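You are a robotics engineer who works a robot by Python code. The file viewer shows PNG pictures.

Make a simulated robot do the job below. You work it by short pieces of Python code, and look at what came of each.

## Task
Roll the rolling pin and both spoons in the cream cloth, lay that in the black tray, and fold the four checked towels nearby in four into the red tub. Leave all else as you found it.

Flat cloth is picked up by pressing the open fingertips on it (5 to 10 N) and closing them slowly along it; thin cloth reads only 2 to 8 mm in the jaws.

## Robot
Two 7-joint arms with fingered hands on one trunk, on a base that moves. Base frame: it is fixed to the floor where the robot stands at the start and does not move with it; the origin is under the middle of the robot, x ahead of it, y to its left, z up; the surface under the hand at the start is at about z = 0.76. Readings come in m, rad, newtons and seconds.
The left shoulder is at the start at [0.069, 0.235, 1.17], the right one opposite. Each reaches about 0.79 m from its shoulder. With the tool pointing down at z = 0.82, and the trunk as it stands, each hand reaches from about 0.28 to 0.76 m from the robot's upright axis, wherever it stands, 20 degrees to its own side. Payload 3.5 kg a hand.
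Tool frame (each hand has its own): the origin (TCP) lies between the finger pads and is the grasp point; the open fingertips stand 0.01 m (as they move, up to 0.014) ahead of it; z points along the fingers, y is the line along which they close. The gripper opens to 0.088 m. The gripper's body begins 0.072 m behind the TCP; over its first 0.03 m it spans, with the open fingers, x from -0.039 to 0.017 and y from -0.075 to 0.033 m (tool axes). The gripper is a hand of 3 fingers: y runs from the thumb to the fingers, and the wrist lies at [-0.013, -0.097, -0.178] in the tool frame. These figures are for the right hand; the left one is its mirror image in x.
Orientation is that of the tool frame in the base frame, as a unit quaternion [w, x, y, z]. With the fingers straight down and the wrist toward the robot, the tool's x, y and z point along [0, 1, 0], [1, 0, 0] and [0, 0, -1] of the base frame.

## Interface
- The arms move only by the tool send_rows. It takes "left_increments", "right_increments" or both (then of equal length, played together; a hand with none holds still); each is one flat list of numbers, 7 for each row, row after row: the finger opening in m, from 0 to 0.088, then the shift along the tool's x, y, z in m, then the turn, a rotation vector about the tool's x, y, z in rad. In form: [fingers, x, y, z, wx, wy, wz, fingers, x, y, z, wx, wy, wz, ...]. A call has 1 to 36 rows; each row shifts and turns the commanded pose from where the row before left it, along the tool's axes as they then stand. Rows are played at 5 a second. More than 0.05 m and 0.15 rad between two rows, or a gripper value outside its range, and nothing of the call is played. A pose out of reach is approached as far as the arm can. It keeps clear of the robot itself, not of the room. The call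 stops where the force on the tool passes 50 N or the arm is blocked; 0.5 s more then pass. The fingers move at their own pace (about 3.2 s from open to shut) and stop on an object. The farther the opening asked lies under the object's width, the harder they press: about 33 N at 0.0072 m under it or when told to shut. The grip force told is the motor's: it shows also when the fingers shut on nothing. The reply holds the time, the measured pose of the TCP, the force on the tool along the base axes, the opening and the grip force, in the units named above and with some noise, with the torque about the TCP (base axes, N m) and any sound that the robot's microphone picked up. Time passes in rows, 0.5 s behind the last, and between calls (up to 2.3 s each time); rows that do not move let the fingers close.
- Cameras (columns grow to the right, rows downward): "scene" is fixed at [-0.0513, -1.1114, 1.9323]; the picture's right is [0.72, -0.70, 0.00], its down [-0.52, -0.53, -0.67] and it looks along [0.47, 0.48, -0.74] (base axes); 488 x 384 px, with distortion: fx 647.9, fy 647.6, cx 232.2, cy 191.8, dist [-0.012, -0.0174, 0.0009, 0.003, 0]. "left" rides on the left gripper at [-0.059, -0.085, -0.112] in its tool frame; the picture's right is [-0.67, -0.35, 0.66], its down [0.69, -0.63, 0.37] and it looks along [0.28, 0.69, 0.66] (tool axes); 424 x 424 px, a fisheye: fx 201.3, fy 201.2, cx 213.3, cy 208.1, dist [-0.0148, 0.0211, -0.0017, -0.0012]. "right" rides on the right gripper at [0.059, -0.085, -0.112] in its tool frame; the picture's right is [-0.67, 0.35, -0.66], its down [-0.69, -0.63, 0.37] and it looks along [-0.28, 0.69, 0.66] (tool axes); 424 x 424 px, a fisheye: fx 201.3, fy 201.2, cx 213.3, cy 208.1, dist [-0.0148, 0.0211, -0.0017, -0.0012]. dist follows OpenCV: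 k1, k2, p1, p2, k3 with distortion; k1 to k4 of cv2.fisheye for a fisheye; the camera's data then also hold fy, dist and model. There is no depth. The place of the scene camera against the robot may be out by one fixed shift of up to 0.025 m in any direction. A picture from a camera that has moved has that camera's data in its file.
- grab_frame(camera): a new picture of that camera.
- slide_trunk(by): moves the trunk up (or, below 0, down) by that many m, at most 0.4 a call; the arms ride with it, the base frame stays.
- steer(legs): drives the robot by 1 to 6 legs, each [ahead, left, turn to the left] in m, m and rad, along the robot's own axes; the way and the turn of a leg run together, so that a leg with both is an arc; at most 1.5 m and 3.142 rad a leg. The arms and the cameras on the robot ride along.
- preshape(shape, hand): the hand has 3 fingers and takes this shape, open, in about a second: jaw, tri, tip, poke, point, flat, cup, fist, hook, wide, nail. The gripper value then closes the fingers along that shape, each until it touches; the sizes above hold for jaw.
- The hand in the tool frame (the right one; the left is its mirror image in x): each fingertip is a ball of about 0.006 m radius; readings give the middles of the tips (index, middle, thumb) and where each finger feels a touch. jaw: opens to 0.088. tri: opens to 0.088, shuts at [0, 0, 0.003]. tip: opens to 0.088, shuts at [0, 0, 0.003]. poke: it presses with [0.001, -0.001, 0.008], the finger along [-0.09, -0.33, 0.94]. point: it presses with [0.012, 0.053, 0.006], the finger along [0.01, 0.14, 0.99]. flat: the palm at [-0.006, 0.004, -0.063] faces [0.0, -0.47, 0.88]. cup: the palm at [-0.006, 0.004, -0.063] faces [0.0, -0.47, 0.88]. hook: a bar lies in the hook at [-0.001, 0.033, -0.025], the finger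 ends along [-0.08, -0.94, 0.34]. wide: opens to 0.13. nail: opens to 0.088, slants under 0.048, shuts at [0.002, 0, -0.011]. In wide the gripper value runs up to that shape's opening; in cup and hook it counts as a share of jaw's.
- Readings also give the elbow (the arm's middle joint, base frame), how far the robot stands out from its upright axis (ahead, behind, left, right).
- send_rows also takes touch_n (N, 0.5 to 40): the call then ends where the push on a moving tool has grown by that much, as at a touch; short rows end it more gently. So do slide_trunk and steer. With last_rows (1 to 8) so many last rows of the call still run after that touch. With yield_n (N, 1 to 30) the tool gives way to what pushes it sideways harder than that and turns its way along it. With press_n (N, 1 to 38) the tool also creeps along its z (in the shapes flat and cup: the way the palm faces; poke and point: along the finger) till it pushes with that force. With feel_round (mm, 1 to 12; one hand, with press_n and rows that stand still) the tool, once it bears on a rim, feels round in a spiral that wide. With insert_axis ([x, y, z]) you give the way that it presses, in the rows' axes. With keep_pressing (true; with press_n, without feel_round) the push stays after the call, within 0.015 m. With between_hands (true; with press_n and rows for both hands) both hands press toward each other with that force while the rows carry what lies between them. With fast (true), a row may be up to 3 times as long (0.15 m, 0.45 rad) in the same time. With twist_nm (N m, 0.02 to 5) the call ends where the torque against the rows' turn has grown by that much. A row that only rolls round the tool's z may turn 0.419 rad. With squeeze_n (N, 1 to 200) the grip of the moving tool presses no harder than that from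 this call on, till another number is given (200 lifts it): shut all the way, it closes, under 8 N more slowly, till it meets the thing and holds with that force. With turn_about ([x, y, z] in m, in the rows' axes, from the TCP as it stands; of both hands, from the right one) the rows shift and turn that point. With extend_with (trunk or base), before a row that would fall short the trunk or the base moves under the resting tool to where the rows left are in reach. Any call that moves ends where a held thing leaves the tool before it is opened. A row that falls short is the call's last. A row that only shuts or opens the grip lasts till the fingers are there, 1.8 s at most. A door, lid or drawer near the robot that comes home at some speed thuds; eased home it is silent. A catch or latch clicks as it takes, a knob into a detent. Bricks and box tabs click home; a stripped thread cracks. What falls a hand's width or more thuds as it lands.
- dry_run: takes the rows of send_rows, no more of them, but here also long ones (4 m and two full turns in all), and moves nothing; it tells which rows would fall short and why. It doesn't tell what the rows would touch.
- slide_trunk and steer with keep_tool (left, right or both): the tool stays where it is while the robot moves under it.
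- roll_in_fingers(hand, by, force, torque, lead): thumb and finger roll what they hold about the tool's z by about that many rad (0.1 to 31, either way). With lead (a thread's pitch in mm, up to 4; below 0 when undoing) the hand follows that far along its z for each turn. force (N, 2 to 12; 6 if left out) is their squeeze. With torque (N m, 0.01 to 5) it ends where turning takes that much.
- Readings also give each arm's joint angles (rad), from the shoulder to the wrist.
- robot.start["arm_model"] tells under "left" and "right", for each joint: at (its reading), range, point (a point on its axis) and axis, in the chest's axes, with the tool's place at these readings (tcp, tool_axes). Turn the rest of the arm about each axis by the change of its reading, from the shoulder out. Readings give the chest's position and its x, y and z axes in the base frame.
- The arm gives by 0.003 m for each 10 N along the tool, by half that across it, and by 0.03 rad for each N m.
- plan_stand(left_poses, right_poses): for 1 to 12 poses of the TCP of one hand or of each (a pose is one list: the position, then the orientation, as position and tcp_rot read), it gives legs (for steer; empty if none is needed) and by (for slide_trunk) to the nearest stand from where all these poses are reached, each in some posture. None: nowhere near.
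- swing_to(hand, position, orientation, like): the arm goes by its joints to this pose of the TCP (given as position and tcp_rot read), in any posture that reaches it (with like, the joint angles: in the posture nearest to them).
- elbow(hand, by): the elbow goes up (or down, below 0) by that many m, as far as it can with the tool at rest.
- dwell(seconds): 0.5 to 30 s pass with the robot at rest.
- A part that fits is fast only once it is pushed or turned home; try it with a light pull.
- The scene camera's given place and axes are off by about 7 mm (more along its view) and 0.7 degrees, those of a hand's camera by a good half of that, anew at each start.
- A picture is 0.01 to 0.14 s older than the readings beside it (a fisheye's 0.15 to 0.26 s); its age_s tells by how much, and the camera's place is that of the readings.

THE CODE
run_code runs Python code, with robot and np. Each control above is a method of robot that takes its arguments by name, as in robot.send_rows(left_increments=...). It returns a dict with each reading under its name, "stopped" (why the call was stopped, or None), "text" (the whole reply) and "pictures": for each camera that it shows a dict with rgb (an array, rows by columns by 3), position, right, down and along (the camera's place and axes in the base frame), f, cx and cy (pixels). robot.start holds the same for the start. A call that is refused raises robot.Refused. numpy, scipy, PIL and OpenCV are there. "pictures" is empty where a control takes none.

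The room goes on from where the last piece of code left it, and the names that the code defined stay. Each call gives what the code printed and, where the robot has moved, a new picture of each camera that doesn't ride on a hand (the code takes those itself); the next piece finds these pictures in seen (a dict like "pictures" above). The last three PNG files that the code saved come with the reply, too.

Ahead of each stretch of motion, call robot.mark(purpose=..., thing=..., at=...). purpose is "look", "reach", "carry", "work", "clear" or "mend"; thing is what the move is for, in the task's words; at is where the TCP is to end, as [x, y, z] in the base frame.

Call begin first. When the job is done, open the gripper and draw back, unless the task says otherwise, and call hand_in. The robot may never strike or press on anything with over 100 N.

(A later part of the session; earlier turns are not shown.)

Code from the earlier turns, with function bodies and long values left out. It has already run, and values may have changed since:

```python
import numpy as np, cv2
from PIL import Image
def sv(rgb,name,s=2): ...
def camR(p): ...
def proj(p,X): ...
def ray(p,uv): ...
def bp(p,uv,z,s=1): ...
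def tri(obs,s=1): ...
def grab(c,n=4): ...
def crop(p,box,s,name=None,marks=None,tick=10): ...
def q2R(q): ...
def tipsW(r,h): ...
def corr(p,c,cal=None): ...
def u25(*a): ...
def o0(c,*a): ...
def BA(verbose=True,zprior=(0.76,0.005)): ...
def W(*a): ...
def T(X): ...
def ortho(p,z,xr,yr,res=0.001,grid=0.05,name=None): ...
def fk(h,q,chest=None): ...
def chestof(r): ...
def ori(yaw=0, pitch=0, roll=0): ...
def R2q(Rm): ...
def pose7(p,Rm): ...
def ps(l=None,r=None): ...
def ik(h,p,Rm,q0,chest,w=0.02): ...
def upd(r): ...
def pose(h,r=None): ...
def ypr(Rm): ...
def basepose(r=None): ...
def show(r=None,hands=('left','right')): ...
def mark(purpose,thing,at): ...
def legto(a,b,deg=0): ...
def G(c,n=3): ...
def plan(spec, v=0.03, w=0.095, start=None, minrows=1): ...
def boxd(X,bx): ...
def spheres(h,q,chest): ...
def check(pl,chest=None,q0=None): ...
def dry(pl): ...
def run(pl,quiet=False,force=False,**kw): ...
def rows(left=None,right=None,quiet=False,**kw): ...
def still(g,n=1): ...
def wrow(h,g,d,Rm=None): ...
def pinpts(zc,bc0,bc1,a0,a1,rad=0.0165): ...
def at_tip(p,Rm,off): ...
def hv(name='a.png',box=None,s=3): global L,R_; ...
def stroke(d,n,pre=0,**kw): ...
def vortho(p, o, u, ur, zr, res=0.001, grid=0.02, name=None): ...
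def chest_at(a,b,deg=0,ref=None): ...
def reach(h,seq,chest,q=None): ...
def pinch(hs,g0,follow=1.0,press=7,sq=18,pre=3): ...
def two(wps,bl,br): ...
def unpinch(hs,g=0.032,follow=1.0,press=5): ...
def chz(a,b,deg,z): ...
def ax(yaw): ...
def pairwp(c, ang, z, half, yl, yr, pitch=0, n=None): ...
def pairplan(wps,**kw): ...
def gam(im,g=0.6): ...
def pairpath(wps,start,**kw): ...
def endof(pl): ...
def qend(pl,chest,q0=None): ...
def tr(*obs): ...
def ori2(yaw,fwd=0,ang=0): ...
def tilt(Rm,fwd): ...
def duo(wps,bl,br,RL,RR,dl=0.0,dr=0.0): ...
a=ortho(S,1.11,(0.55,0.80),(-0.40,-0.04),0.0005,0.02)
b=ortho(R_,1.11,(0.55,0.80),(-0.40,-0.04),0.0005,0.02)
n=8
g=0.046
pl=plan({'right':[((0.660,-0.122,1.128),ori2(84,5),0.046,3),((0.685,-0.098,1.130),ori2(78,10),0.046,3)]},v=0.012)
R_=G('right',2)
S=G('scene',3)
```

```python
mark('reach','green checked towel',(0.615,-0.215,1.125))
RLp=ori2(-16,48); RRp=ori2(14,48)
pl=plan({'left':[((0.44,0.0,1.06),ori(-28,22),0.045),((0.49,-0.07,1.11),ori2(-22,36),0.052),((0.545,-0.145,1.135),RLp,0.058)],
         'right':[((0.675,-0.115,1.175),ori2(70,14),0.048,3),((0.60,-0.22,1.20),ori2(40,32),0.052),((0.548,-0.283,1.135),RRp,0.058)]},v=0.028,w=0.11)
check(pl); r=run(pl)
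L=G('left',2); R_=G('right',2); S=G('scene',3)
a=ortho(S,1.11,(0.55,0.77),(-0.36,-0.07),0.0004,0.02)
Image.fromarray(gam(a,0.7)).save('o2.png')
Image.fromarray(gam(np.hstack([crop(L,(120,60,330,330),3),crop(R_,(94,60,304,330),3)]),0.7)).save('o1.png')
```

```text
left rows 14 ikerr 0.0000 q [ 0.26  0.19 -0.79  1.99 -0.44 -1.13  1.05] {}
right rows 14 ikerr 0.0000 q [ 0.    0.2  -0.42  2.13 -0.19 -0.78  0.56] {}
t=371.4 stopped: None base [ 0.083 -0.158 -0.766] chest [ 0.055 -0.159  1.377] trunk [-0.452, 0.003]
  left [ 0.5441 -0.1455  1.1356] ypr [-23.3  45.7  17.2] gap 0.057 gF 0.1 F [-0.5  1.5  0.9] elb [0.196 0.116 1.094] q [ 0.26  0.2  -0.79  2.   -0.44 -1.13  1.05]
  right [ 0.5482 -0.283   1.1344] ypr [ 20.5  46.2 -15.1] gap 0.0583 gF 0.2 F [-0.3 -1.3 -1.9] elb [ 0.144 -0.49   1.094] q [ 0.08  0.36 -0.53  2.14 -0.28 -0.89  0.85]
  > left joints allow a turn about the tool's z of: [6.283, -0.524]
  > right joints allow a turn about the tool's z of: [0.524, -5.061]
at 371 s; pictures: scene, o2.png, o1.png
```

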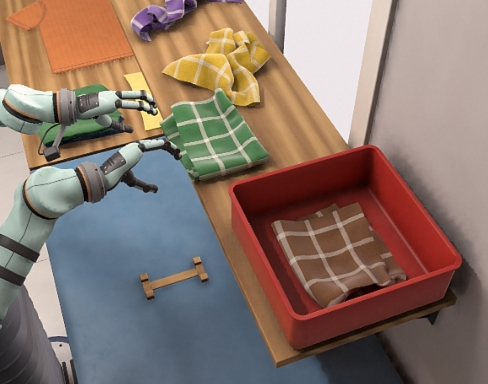

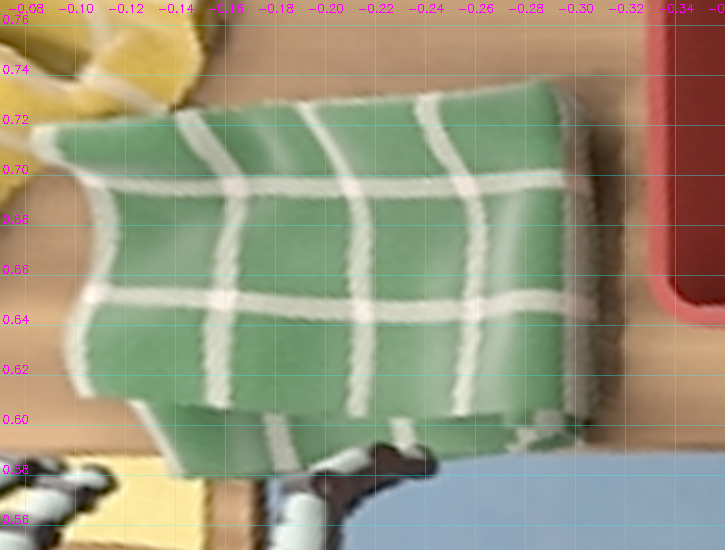

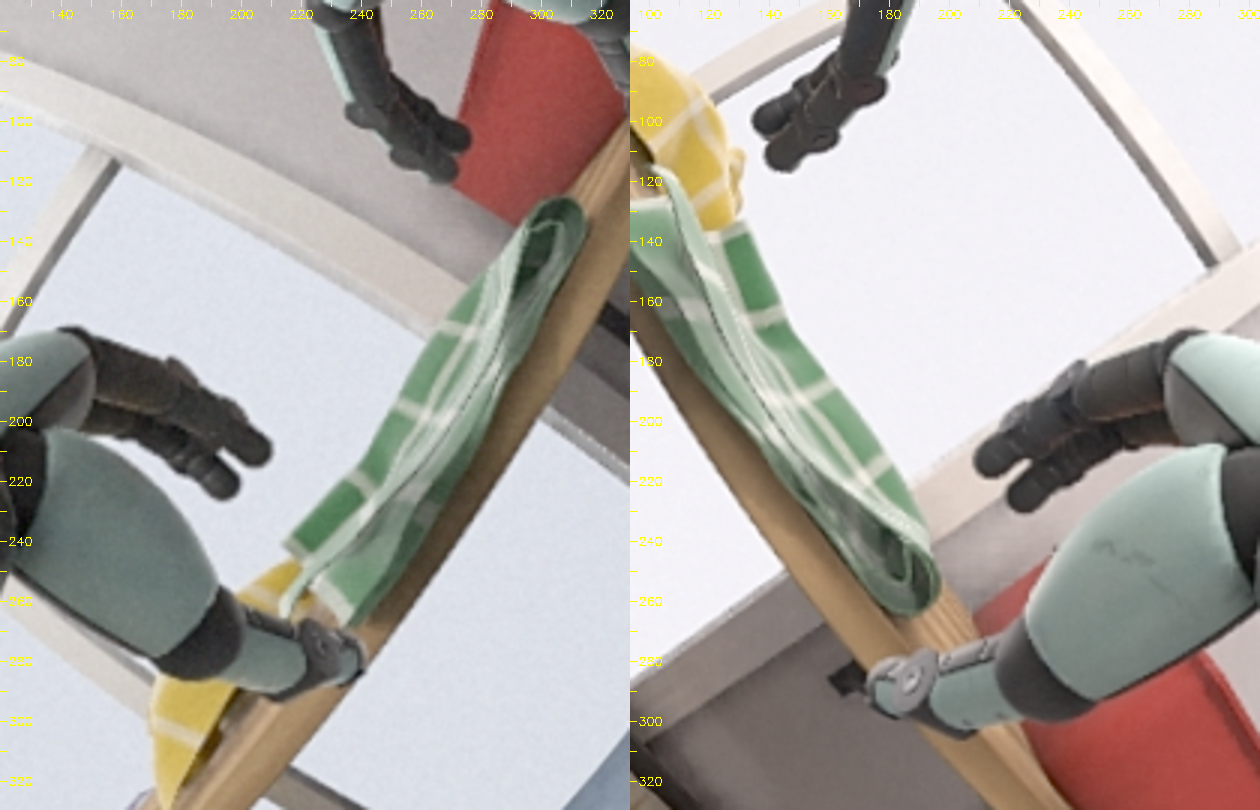

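```python
def tcp_for(h,tip,Rm,g,which):
    # TCP so that the fingers' (which=1) or the thumb's (which=-1) tip centre is at tip
    x=0.002*(1 if h=='left' else -1) if which>0 else 0
    return np.array(tip)-Rm@np.array([x,which*(g/2+0.0062),0.003])
g=0.08
fl=np.array([0.648,-0.160,1.116]); fr=np.array([0.648,-0.262,1.119])
RLp=ori2(-16,46); RRp=ori2(16,46)
def both(fl,fr,g,n=None,wh=1):
    e=(n,) if n else ()
    return (tcp_for('left',fl,RLp,g,wh),RLp,g)+e,(tcp_for('right',fr,RRp,g,wh),RRp,g)+e
w=[both(fl+[-0.03,0,0.035],fr+[-0.03,0,0.035],g,4),both(fl+[0,0,0.015],fr+[0,0,0.015],g,3),both(fl,fr,g,3)]
pl=plan({'left':[x[0] for x in w],'right':[x[1] for x in w]},v=0.02)
for h in pl: pl[h]['rows'][:,0]=g
print(dry(pl)); print([np.round(tcp_for('left',fl,RLp,g,1)-RLp[:,1]*0.046,3)])
for k in range(0,len(pl['left']['P'])): print(np.round(pl['left']['P'][k]+pl['left']['R'][k]@[0,-0.046,0.002],3),np.round(pl['right']['P'][k]+pl['right']['R'][k]@[0,-0.046,0.002],3))
```

```text
every row is in reach
[array([ 0.584, -0.137,  1.054])]
[ 0.516 -0.133  1.101] [ 0.52  -0.294  1.1  ]
[ 0.522 -0.134  1.1  ] [ 0.525 -0.292  1.099]
[ 0.532 -0.135  1.097] [ 0.534 -0.289  1.097]
[ 0.544 -0.136  1.092] [ 0.545 -0.287  1.094]
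[ 0.555 -0.137  1.088] [ 0.555 -0.285  1.091]
[ 0.568 -0.137  1.081] [ 0.567 -0.285  1.085]
[ 0.58  -0.137  1.074] [ 0.58  -0.285  1.077]
[ 0.585 -0.137  1.068] [ 0.585 -0.285  1.071]
[ 0.585 -0.137  1.061] [ 0.585 -0.285  1.064]
[ 0.585 -0.137  1.056] [ 0.585 -0.285  1.059]
[ 0.585 -0.137  1.053] [ 0.585 -0.285  1.056]
at 371 s; pictures: scene
```

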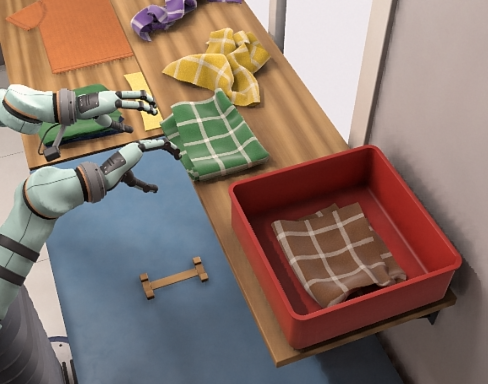

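```python
fl=np.array([0.640,-0.160,1.116]); fr=np.array([0.640,-0.258,1.118])
w=[both(fl+[-0.04,0,0.028],fr+[-0.04,0,0.028],g,4),both(fl+[-0.004,0,0.012],fr+[-0.004,0,0.012],g,3),both(fl,fr,g,3)]
pl=plan({'left':[x[0] for x in w],'right':[x[1] for x in w]},v=0.02)
for h in pl: pl[h]['rows'][:,0]=g
r=run(pl); print(T(tipsW(r,'left')),T(tipsW(r,'right')))
L=G('left',2); R_=G('right',2)
Image.fromarray(gam(np.hstack([crop(L,(120,60,330,330),3),crop(R_,(94,60,304,330),3)]),0.7)).save('o1.png')
```

```text
t=373.8 stopped: None base [ 0.083 -0.158 -0.766] chest [ 0.056 -0.159  1.376] trunk [-0.452, 0.003]
  left [ 0.6071 -0.1488  1.0848] ypr [-22.4  43.6  15.9] gap 0.0788 gF 0.0 F [-1.3  0.9  1.9] elb [0.23  0.106 1.105] q [ 0.37  0.18 -0.74  1.69 -0.49 -0.95  1.15]
  right [ 0.6072 -0.2684  1.0883] ypr [ 22.1  44.3 -15.8] gap 0.0805 gF 0.1 F [1.  0.2 0.6] elb [ 0.187 -0.475  1.099] q [ 0.22  0.32 -0.55  1.83 -0.36 -0.74  0.91]
  > left joints allow a turn about the tool's z of: [2.094, -0.349]
  > right joints allow a turn about the tool's z of: [0.524, -2.094]
[[ 0.6389 -0.1668  1.1131]
 [ 0.6425 -0.1524  1.116 ]
 [ 0.5771 -0.1349  1.0515]] [[ 0.6389 -0.2513  1.1162]
 [ 0.6422 -0.2651  1.1198]
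 [ 0.5785 -0.2803  1.0549]]
at 374 s; pictures: scene, o1.png
```

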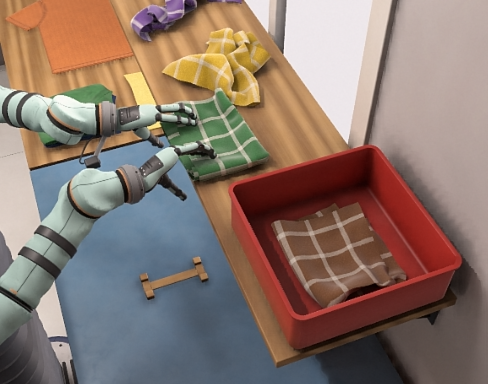

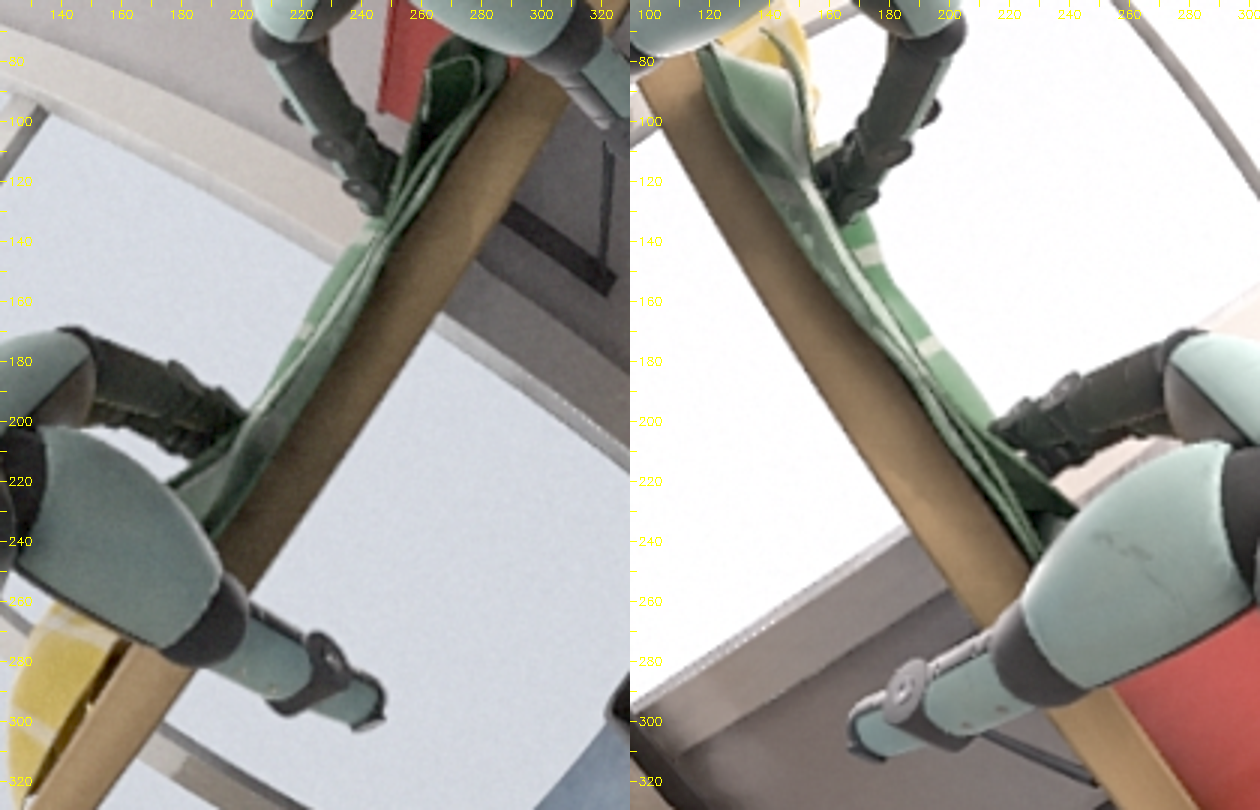

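```python
mark('work','green checked towel',(0.58,-0.21,1.085))
r=rows(left=[wrow('left',g,(0,0,-0.0007))]+[wrow('left',g,(-0.007,-0.001,0))]*4,right=[wrow('right',g,(0,0,-0.0037))]+[wrow('right',g,(-0.007,0,0))]*4)
L=G('left',2); R_=G('right',2); S=G('scene',3)
a=ortho(S,1.108,(0.53,0.75),(-0.36,-0.07),0.0004,0.02)
Image.fromarray(gam(a,0.7)).save('o2.png')
Image.fromarray(gam(np.hstack([crop(L,(120,60,330,330),3),crop(R_,(94,60,304,330),3)]),0.7)).save('o1.png')
```

```text
t=375.2 stopped: None base [ 0.083 -0.158 -0.766] chest [ 0.055 -0.159  1.376] trunk [-0.452, 0.003]
  left [ 0.5784 -0.1525  1.0842] ypr [-22.4  43.6  15.9] gap 0.0791 gF 0.1 F [0.6 2.  0.7] elb [0.209 0.107 1.096] q [ 0.3   0.17 -0.77  1.77 -0.52 -0.99  1.13]
  right [ 0.5789 -0.2693  1.0851] ypr [ 22.2  44.3 -16. ] gap 0.0805 gF 0.0 F [ 0.3 -0.5 -0.9] elb [ 0.161 -0.477  1.093] q [ 0.14  0.32 -0.56  1.92 -0.39 -0.76  0.9 ]
  > left joints allow a turn about the tool's z of: [1.92, -0.524]
  > right joints allow a turn about the tool's z of: [0.524, -2.094]
at 375 s; pictures: scene, o2.png, o1.png
```

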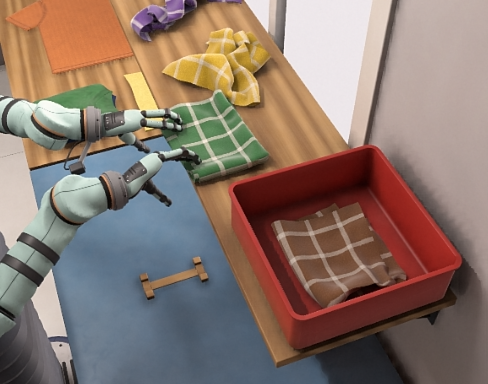

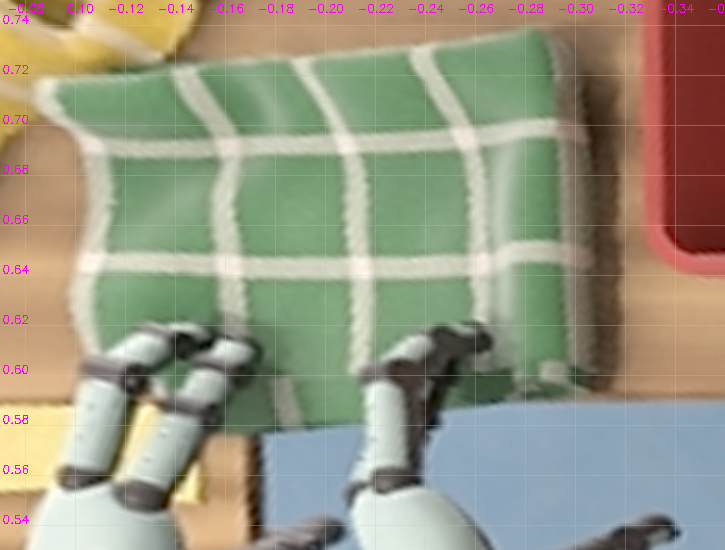

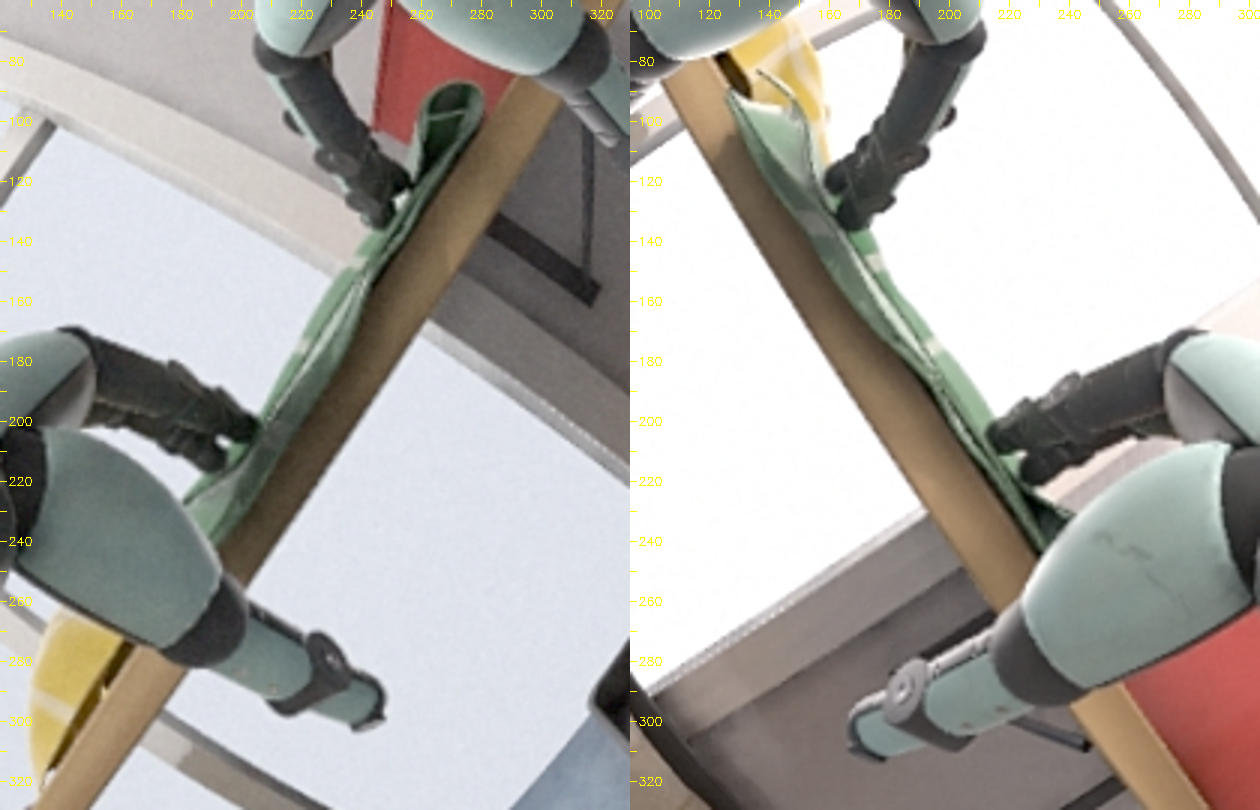

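```python
def dn(h): return [float(x) for x in pose(h)[1].T@np.array([0,0,-1.])]
print(dn('left'),dn('right'))
mv=[(0.006,0,0.006),(0.018,0,0.001),(0.004,0,-0.005),(0,0,-0.0045),(0,0,0)]
r=rows(left=[wrow('left',g,d) for d in mv],right=[wrow('right',g,d) for d in mv])
print(T(tipsW(r,'left')),T(tipsW(r,'right')))
```

```text
[-0.1978583509302162, -0.6893908309398237, 0.6968445703191458] [0.1970435865579043, -0.6984084464386202, 0.6880403090950343]
t=377.0 stopped: None base [ 0.083 -0.158 -0.766] chest [ 0.056 -0.159  1.377] trunk [-0.452, 0.003]
  left [ 0.6066 -0.1527  1.0823] ypr [-22.5  43.6  16. ] gap 0.0791 gF 0.1 F [-0.7  1.   1.9] elb [0.23  0.103 1.106] q [ 0.37  0.17 -0.75  1.67 -0.51 -0.95  1.16]
  right [ 0.6064 -0.2684  1.0822] ypr [ 22.1  44.3 -15.8] gap 0.0805 gF 0.0 F [-0.8  1.3  0.6] elb [ 0.182 -0.472  1.098] q [ 0.21  0.3  -0.54  1.81 -0.39 -0.71  0.9 ]
  > left joints allow a turn about the tool's z of: [2.094, -0.349]
  > right joints allow a turn about the tool's z of: [0.524, -2.094]
[[ 0.6384 -0.1708  1.1106]
 [ 0.642  -0.1564  1.1135]
 [ 0.5767 -0.1388  1.049 ]] [[ 0.6386 -0.2513  1.111 ]
 [ 0.6413 -0.2651  1.1137]
 [ 0.5776 -0.2803  1.0488]]
at 377 s; pictures: scene
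```

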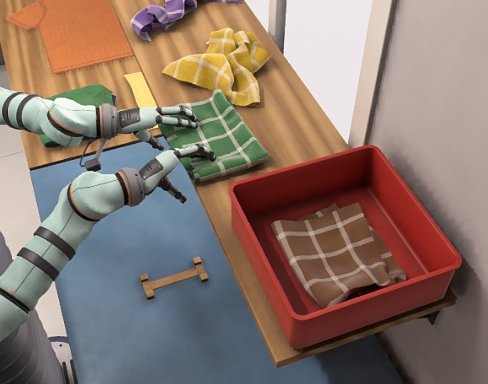

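```python
r=rows(left=still(g,3)+[wrow('left',g,(-0.007,-0.001,0))]*4,right=still(g,3)+[wrow('right',g,(-0.007,0,0))]*4,press_n=4.5,insert_axis=[0,-0.71,0.70])
print(T(tipsW(r,'left')),T(tipsW(r,'right')))
L=G('left',2); R_=G('right',2); S=G('scene',3)
a=ortho(S,1.106,(0.53,0.75),(-0.36,-0.07),0.0004,0.02)
Image.fromarray(gam(a,0.7)).save('o2.png')
Image.fromarray(gam(np.hstack([crop(L,(120,60,330,330),3),crop(R_,(94,60,304,330),3)]),0.7)).save('o1.png')
```

```text
t=378.9 stopped: None base [ 0.083 -0.158 -0.766] chest [ 0.055 -0.159  1.377] trunk [-0.452, 0.003]
  left [ 0.579  -0.1553  1.0788] ypr [-22.4  43.9  15.9] gap 0.0794 gF 0.0 F [0.3 2.  4. ] elb [0.208 0.104 1.097] q [ 0.3   0.16 -0.78  1.74 -0.55 -0.98  1.16]
  right [ 0.5785 -0.2703  1.0776] ypr [ 22.2  44.5 -16. ] gap 0.081 gF 0.1 F [ 0.4 -0.7  2.7] elb [ 0.156 -0.473  1.092] q [ 0.12  0.3  -0.55  1.89 -0.43 -0.71  0.9 ]
  > left joints allow a turn about the tool's z of: [1.92, -0.349]
  > right joints allow a turn about the tool's z of: [0.524, -2.094]
[[ 0.6127 -0.1732  1.1087]
 [ 0.6143 -0.1589  1.1101]
 [ 0.5491 -0.1415  1.0453]] [[ 0.6116 -0.2519  1.1084]
 [ 0.6135 -0.2664  1.1107]
 [ 0.5499 -0.2822  1.0441]]
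at 379 s; pictures: scene, o2.png, o1.png
```

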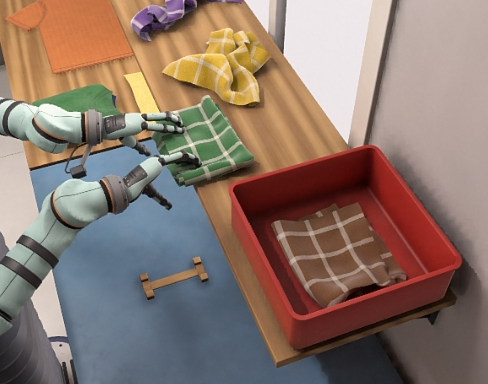

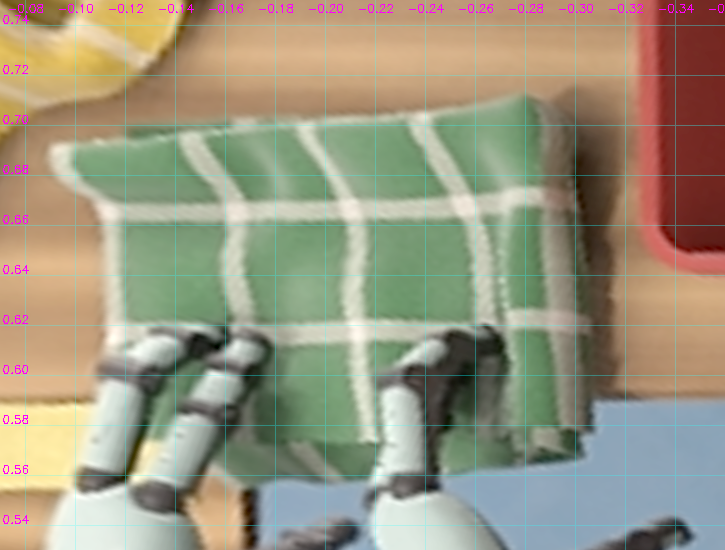

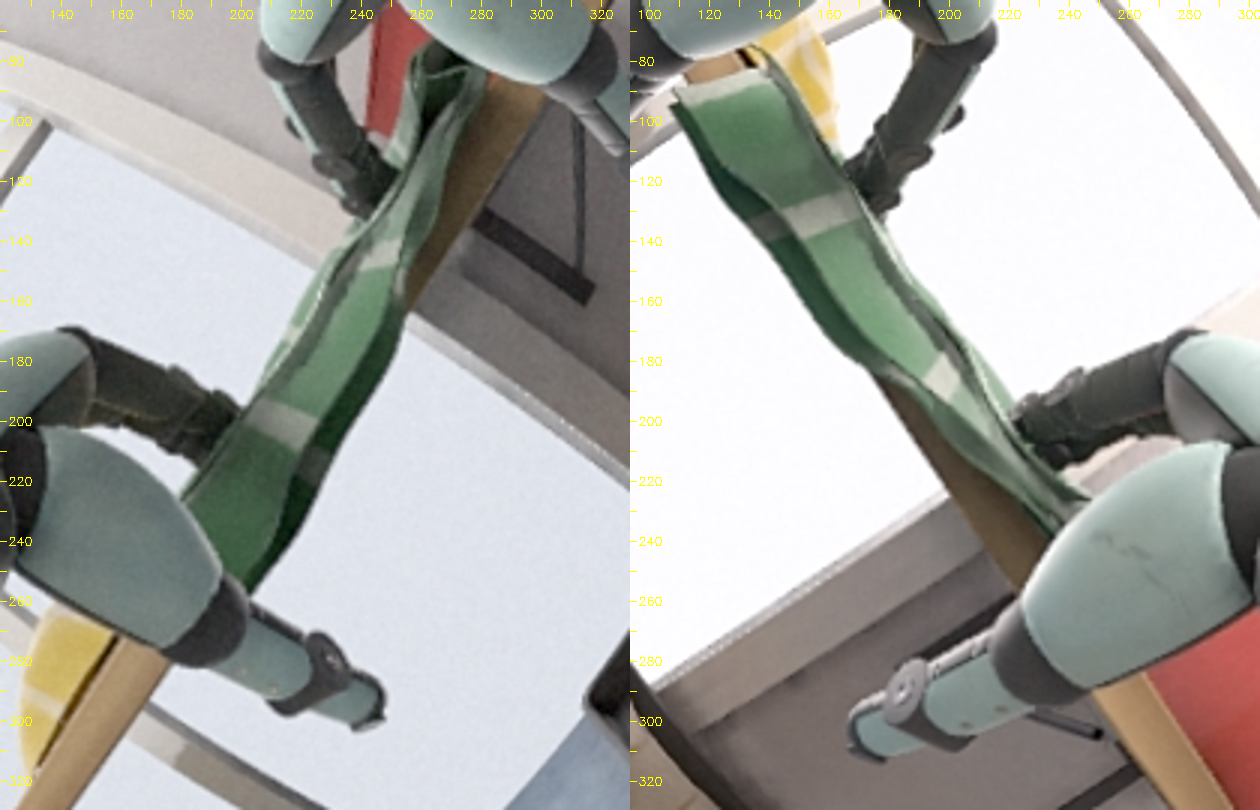

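```python
mark('work','green checked towel',(0.603,-0.215,1.124))
wl=[];wr=[]
for a,z,gg,n,s in [(0.572,1.068,0.062,4,0),(0.575,1.098,0.042,4,0.3),(0.585,1.115,0.022,4,0.7),(0.599,1.121,0.004,4,1)]:
    wl.append((tcp_for('left',(a,-0.147-0.008*s,z),RLp,gg,-1),RLp,gg,n)); wr.append((tcp_for('right',(a,-0.285+0.008*s,z),RRp,gg,-1),RRp,gg,n))
pl=plan({'left':wl,'right':wr},v=0.015)
for h in pl: pl[h]['rows'][pl[h]['rows'][:,0]<0.0105,0]=0
r=run(pl,squeeze_n=20,quiet=True)
r=rows(left=still(0,1),right=still(0,1))
L=G('left',2); R_=G('right',2); S=G('scene',3)
Image.fromarray(gam(np.hstack([crop(L,(120,60,330,330),3),crop(R_,(94,60,304,330),3)]),0.7)).save('o1.png')
```

```text
t=383.3 stopped: None base [ 0.083 -0.158 -0.766] chest [ 0.056 -0.159  1.377] trunk [-0.452, 0.003]
  left [ 0.6023 -0.1576  1.128 ] ypr [-22.5  43.6  16. ] gap 0.0 gF 19.6 F [-1.5  2.6 -1. ] elb [0.242 0.101 1.111] q [ 0.41  0.16 -0.73  1.79 -0.36 -1.08  1.06]
  right [ 0.6029 -0.2748  1.1269] ypr [ 22.7  43.3 -15.9] gap 0.0 gF 20.0 F [-0.9  0.  -1. ] elb [ 0.196 -0.485  1.106] q [ 0.26  0.35 -0.52  1.95 -0.16 -0.88  0.81]
  > left_mean force: [-0.35, 3.0, -1.05]
  > right_mean force: [-0.63, 0.51, -0.71]
  > left joints allow a turn about the tool's z of: [4.363, -0.349]
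  > right joints allow a turn about the tool's z of: [0.524, -1.571]
at 383 s; pictures: scene, o1.png
```

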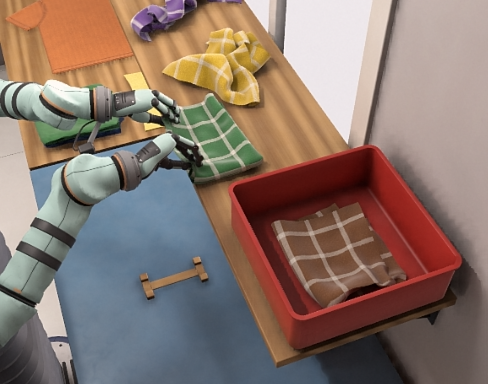

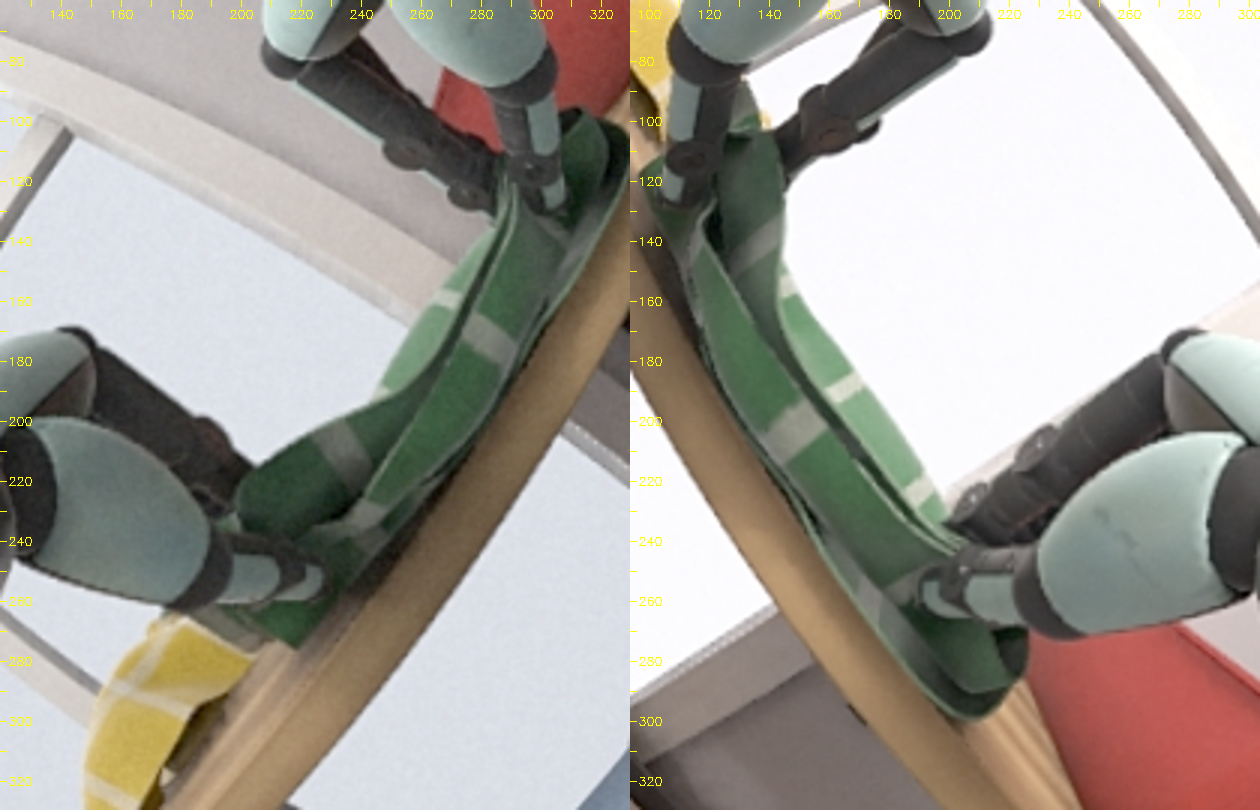

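```python
L=G('left',6); R_=G('right',6)
Image.fromarray(gam(np.hstack([crop(L,(170,90,335,285),4.6),crop(R_,(85,105,250,300),4.6)]),0.5)).save('o1.png')
S=G('scene',4)
Image.fromarray(gam(crop(S,(150,80,280,200),7),0.6)).save('o2.png')
```

```text
at 383 s; pictures: o1.png, o2.png
```

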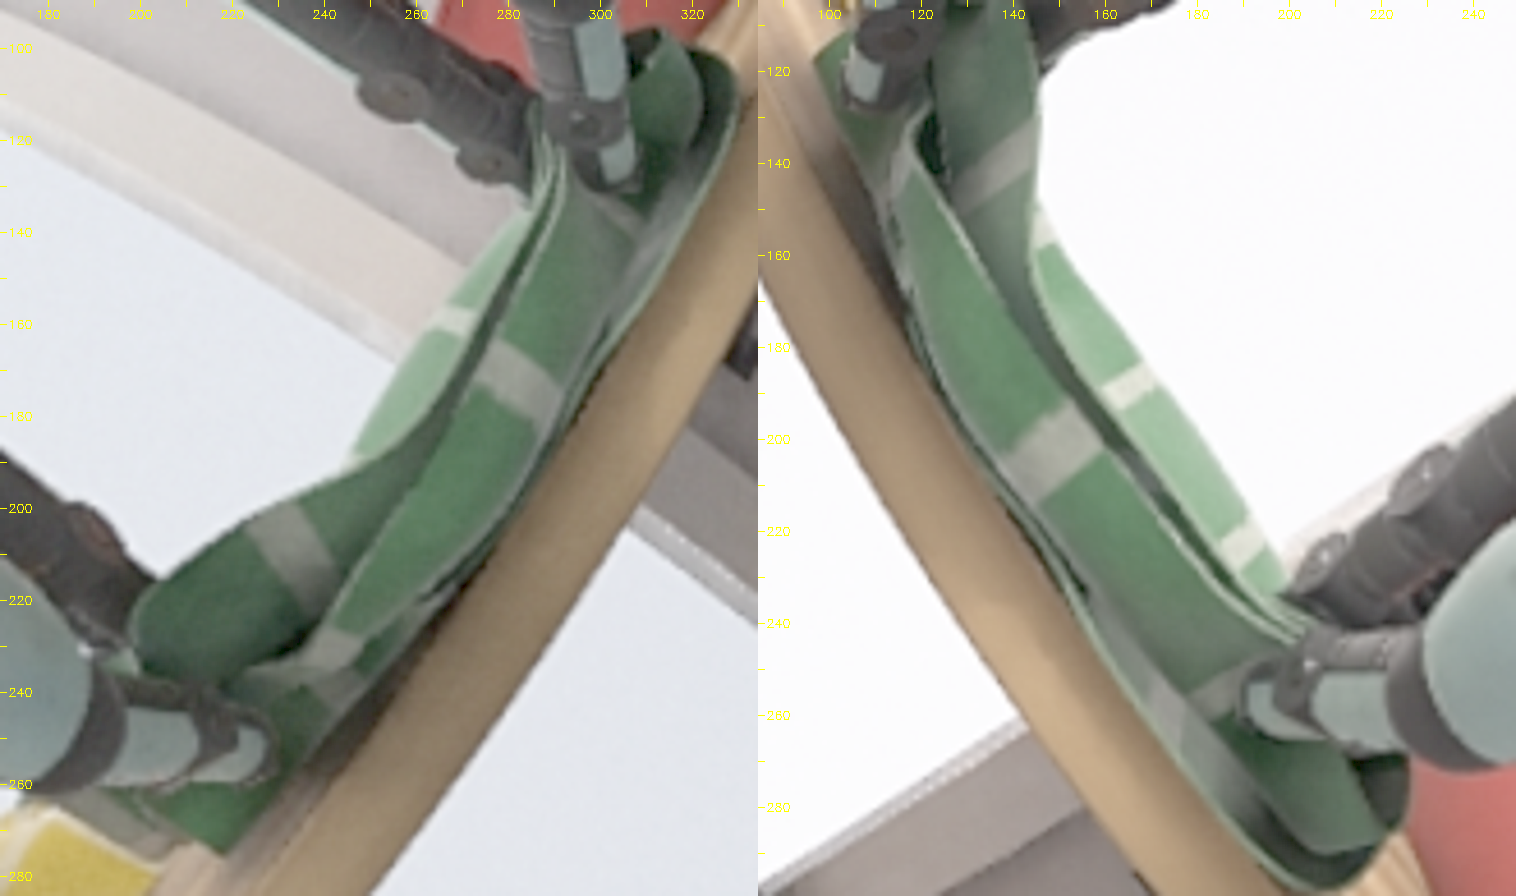

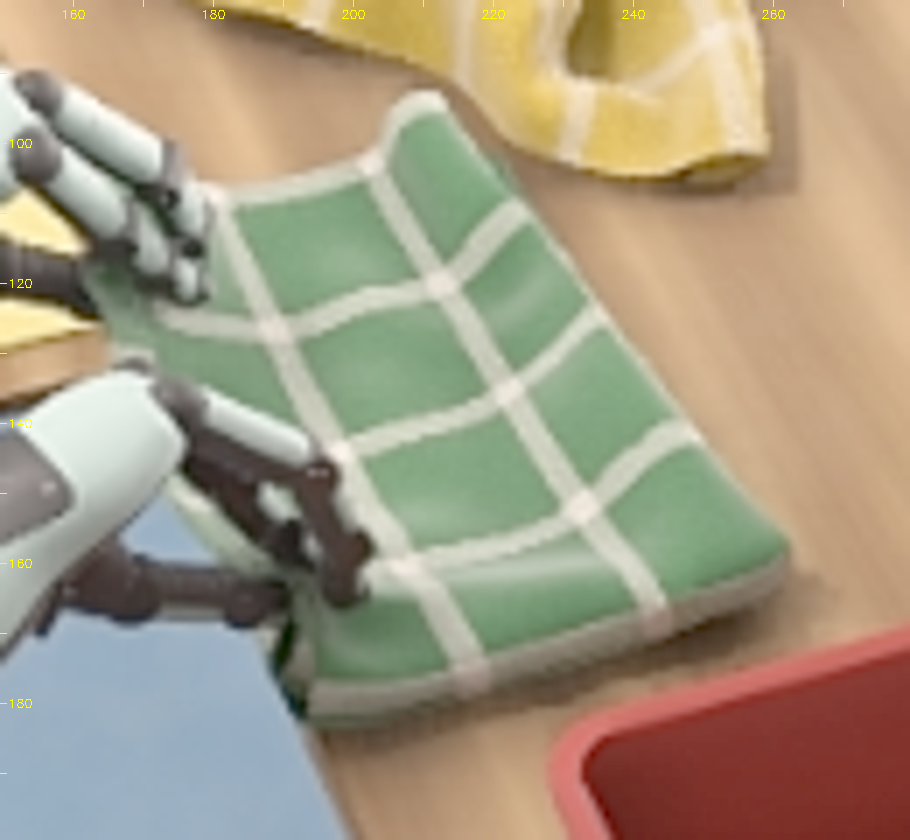

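```python
tr((L,(218,275)),(R_,(96.5,118)))   # left corner low layer
tr((L,(230,234)),(R_,(119,134)))
tr((L,(222,200)),(R_,(145,133)))
tr((L,(273,168)),(R_,(155,195)))
tr((L,(311,152)),(R_,(176,266)))
tr((L,(262,222)),(R_,(117,172)))
tr((L,(246,242)),(R_,(112,150)))
def planehit(p,uv,z): return np.round(T(bp(p,uv,z)),3)
print('edge on z=1.101: L',[planehit(L,u,1.101) for u in [(218,275),(240,250),(262,223),(290,188),(310,157),(325,128)]])
print('R',[planehit(R_,u,1.101) for u in [(97,119),(110,150),(122,190),(150,233),(175,268),(200,295)]])
print(T(L['position']),T(R_['position']))
```

```text
[ 0.6184 -0.1311  1.1067] [array([0.1, 0.2]), array([ 0.2, -0.1])]
[ 0.5967 -0.171   1.1206] [array([0.4, 0.3]), array([ 0.4, -0.3])]
[ 0.5817 -0.1891  1.1379] [array([1.5, 0.7]), array([ 1.3, -1.1])]
[ 0.5837 -0.2263  1.122 ] [array([0.6, 0.3]), array([ 0.5, -0.5])]
[ 0.6583 -0.2864  1.0896] [array([1.3, 0.3]), array([ 0.8, -1.1])]
[ 0.606  -0.1916  1.1038] [array([1.1, 0.5]), array([ 0.9, -0.9])]
[ 0.6146 -0.1701  1.1054] [array([-0.8, -0.3]), array([-0.6,  0.6])]
edge on z=1.101: L [array([ 0.659, -0.116,  1.101]), array([ 0.639, -0.157,  1.101]), array([ 0.625, -0.191,  1.101]), array([ 0.605, -0.226,  1.101]), array([ 0.6  , -0.256,  1.101]), array([ 0.604, -0.289,  1.101])]
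R [array([ 0.646, -0.113,  1.101]), array([ 0.631, -0.161,  1.101]), array([ 0.599, -0.208,  1.101]), array([ 0.601, -0.244,  1.101]), array([ 0.602, -0.275,  1.101]), array([ 0.612, -0.308,  1.101])]
[ 0.4497 -0.1929  1.1316] [ 0.461  -0.2431  1.1383]
at 383 s; pictures: none, as the robot has not moved
```

```python
mark('mend','green checked towel',(0.60,-0.215,1.155))
r=rows(left=[wrow('left',0,(0,0,0.011))]*3,right=[wrow('right',0,(0,0,0.007))]*3)
L=G('left',6); R_=G('right',6)
Image.fromarray(gam(np.hstack([crop(L,(180,95,375,320),4),crop(R_,(60,105,255,330),4)]),0.5)).save('o1.png')
```

```text
t=384.5 stopped: None base [ 0.083 -0.158 -0.766] chest [ 0.056 -0.159  1.377] trunk [-0.452, 0.003]
  left [ 0.6025 -0.1579  1.1604] ypr [-22.5  43.6  16. ] gap 0.0 gF 19.7 F [-0.7  1.6 -2.8] elb [0.265 0.11  1.125] q [ 0.49  0.21 -0.76  1.86 -0.23 -1.22  1.1 ]
  right [ 0.603  -0.2743  1.1485] ypr [ 22.6  43.3 -15.8] gap 0.0 gF 19.9 F [ 0.8  0.2 -3.7] elb [ 0.206 -0.486  1.111] q [ 0.28  0.36 -0.51  2.   -0.08 -0.95  0.79]
  > left joints allow a turn about the tool's z of: [4.712, -0.524]
  > right joints allow a turn about the tool's z of: [0.524, -4.189]
at 385 s; pictures: scene, o1.png
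```

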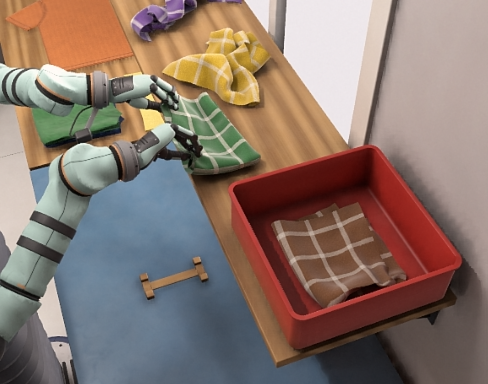

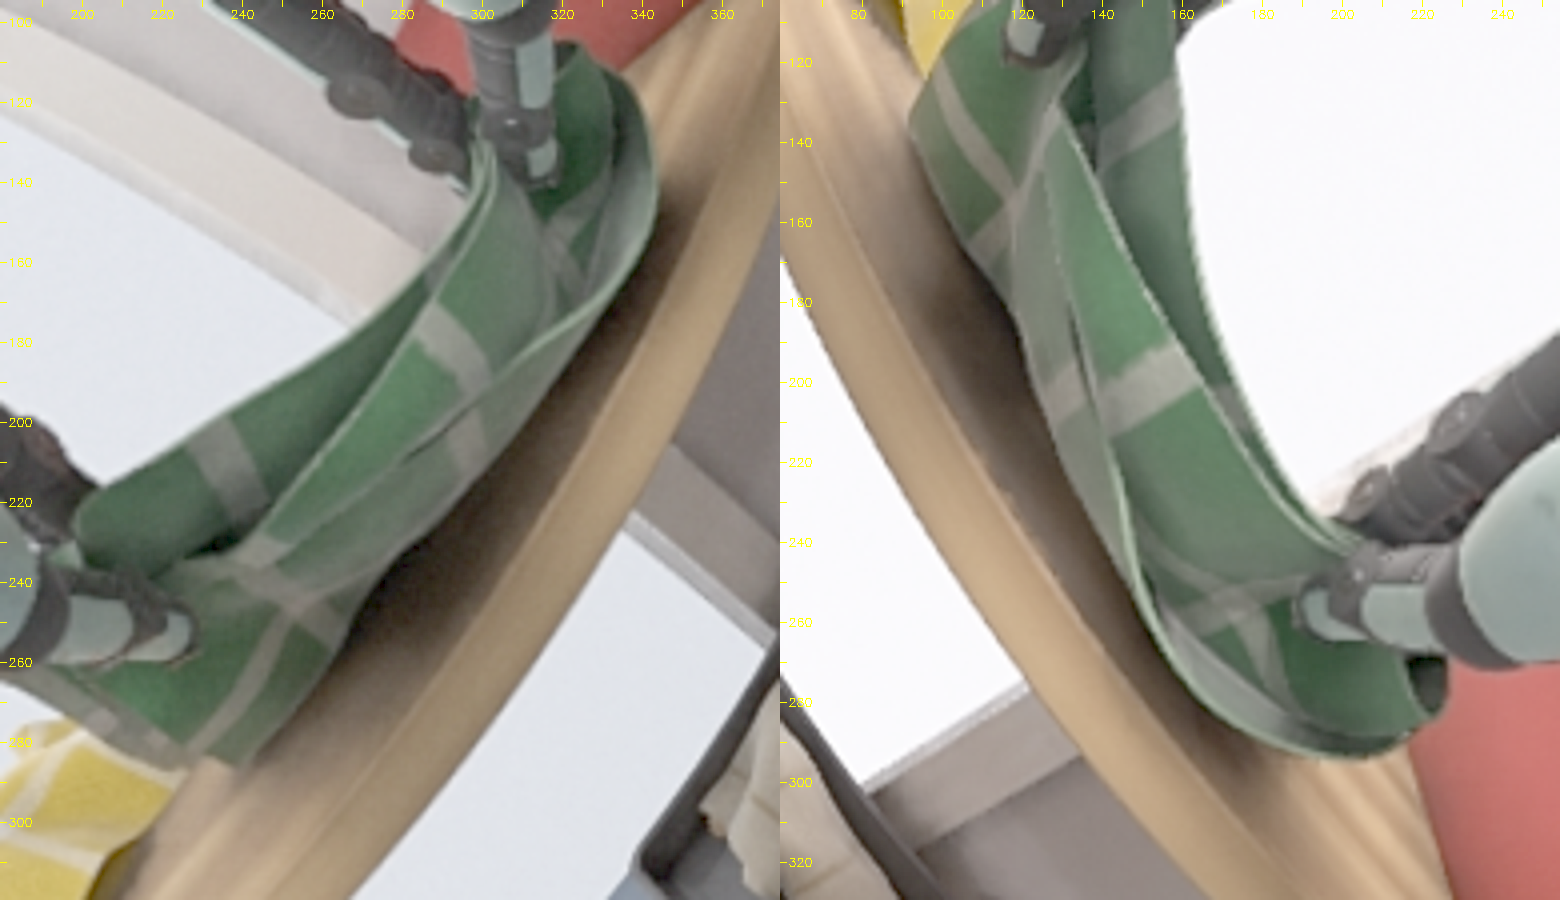

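```python
mark('carry','green checked towel',(0.785,-0.541,1.15))
half=0.0595
pl=pairplan([((0.625,-0.212),0,1.23,half,-16,16,38,4),((0.655,-0.185),0,1.345,half,-17,16,24,5)],v=0.025)
check(pl); r=run(pl,quiet=True)
r=upd(robot.steer(legs=[legto(0.083,-0.525,0)])); show(r)
L=G('left',2); R_=G('right',2); S=G('scene',2)
Image.fromarray(gam(np.hstack([L['rgb'],R_['rgb']]),0.6)).resize((1484,742),Image.BICUBIC).save('o1.png')
Image.fromarray(gam(crop(S,(200,80,488,384),3.4),0.7)).save('o2.png')
```

```text
left rows 9 ikerr 0.0000 q [ 1.03  0.05 -0.19  1.7   0.7  -1.98  0.86] {}
right rows 9 ikerr 0.0000 q [ 0.99  0.18 -0.17  1.77  0.83 -1.98  0.86] {}
t=389.9 stopped: None base [ 0.086 -0.529  0.494] chest [ 0.06  -0.533  1.377] trunk [-0.452, 0.003]
  left [ 0.6569 -0.4907  1.3454] ypr [-17.7  22.8   7.4] gap 0.0 gF 20.7 F [-0.1  2.2  0.3] elb [ 0.387 -0.292  1.262] q [ 1.07  0.2  -0.32  1.72  0.84 -1.97  1.01]
  right [ 0.659  -0.6095  1.344 ] ypr [18.3 23.1 -7.1] gap 0.0 gF 20.3 F [-0.4  0.4 -0.5] elb [ 0.383 -0.78   1.246] q [ 1.    0.23 -0.22  1.78  0.86 -1.98  0.92]
at 390 s; pictures: scene, o1.png, o2.png
```

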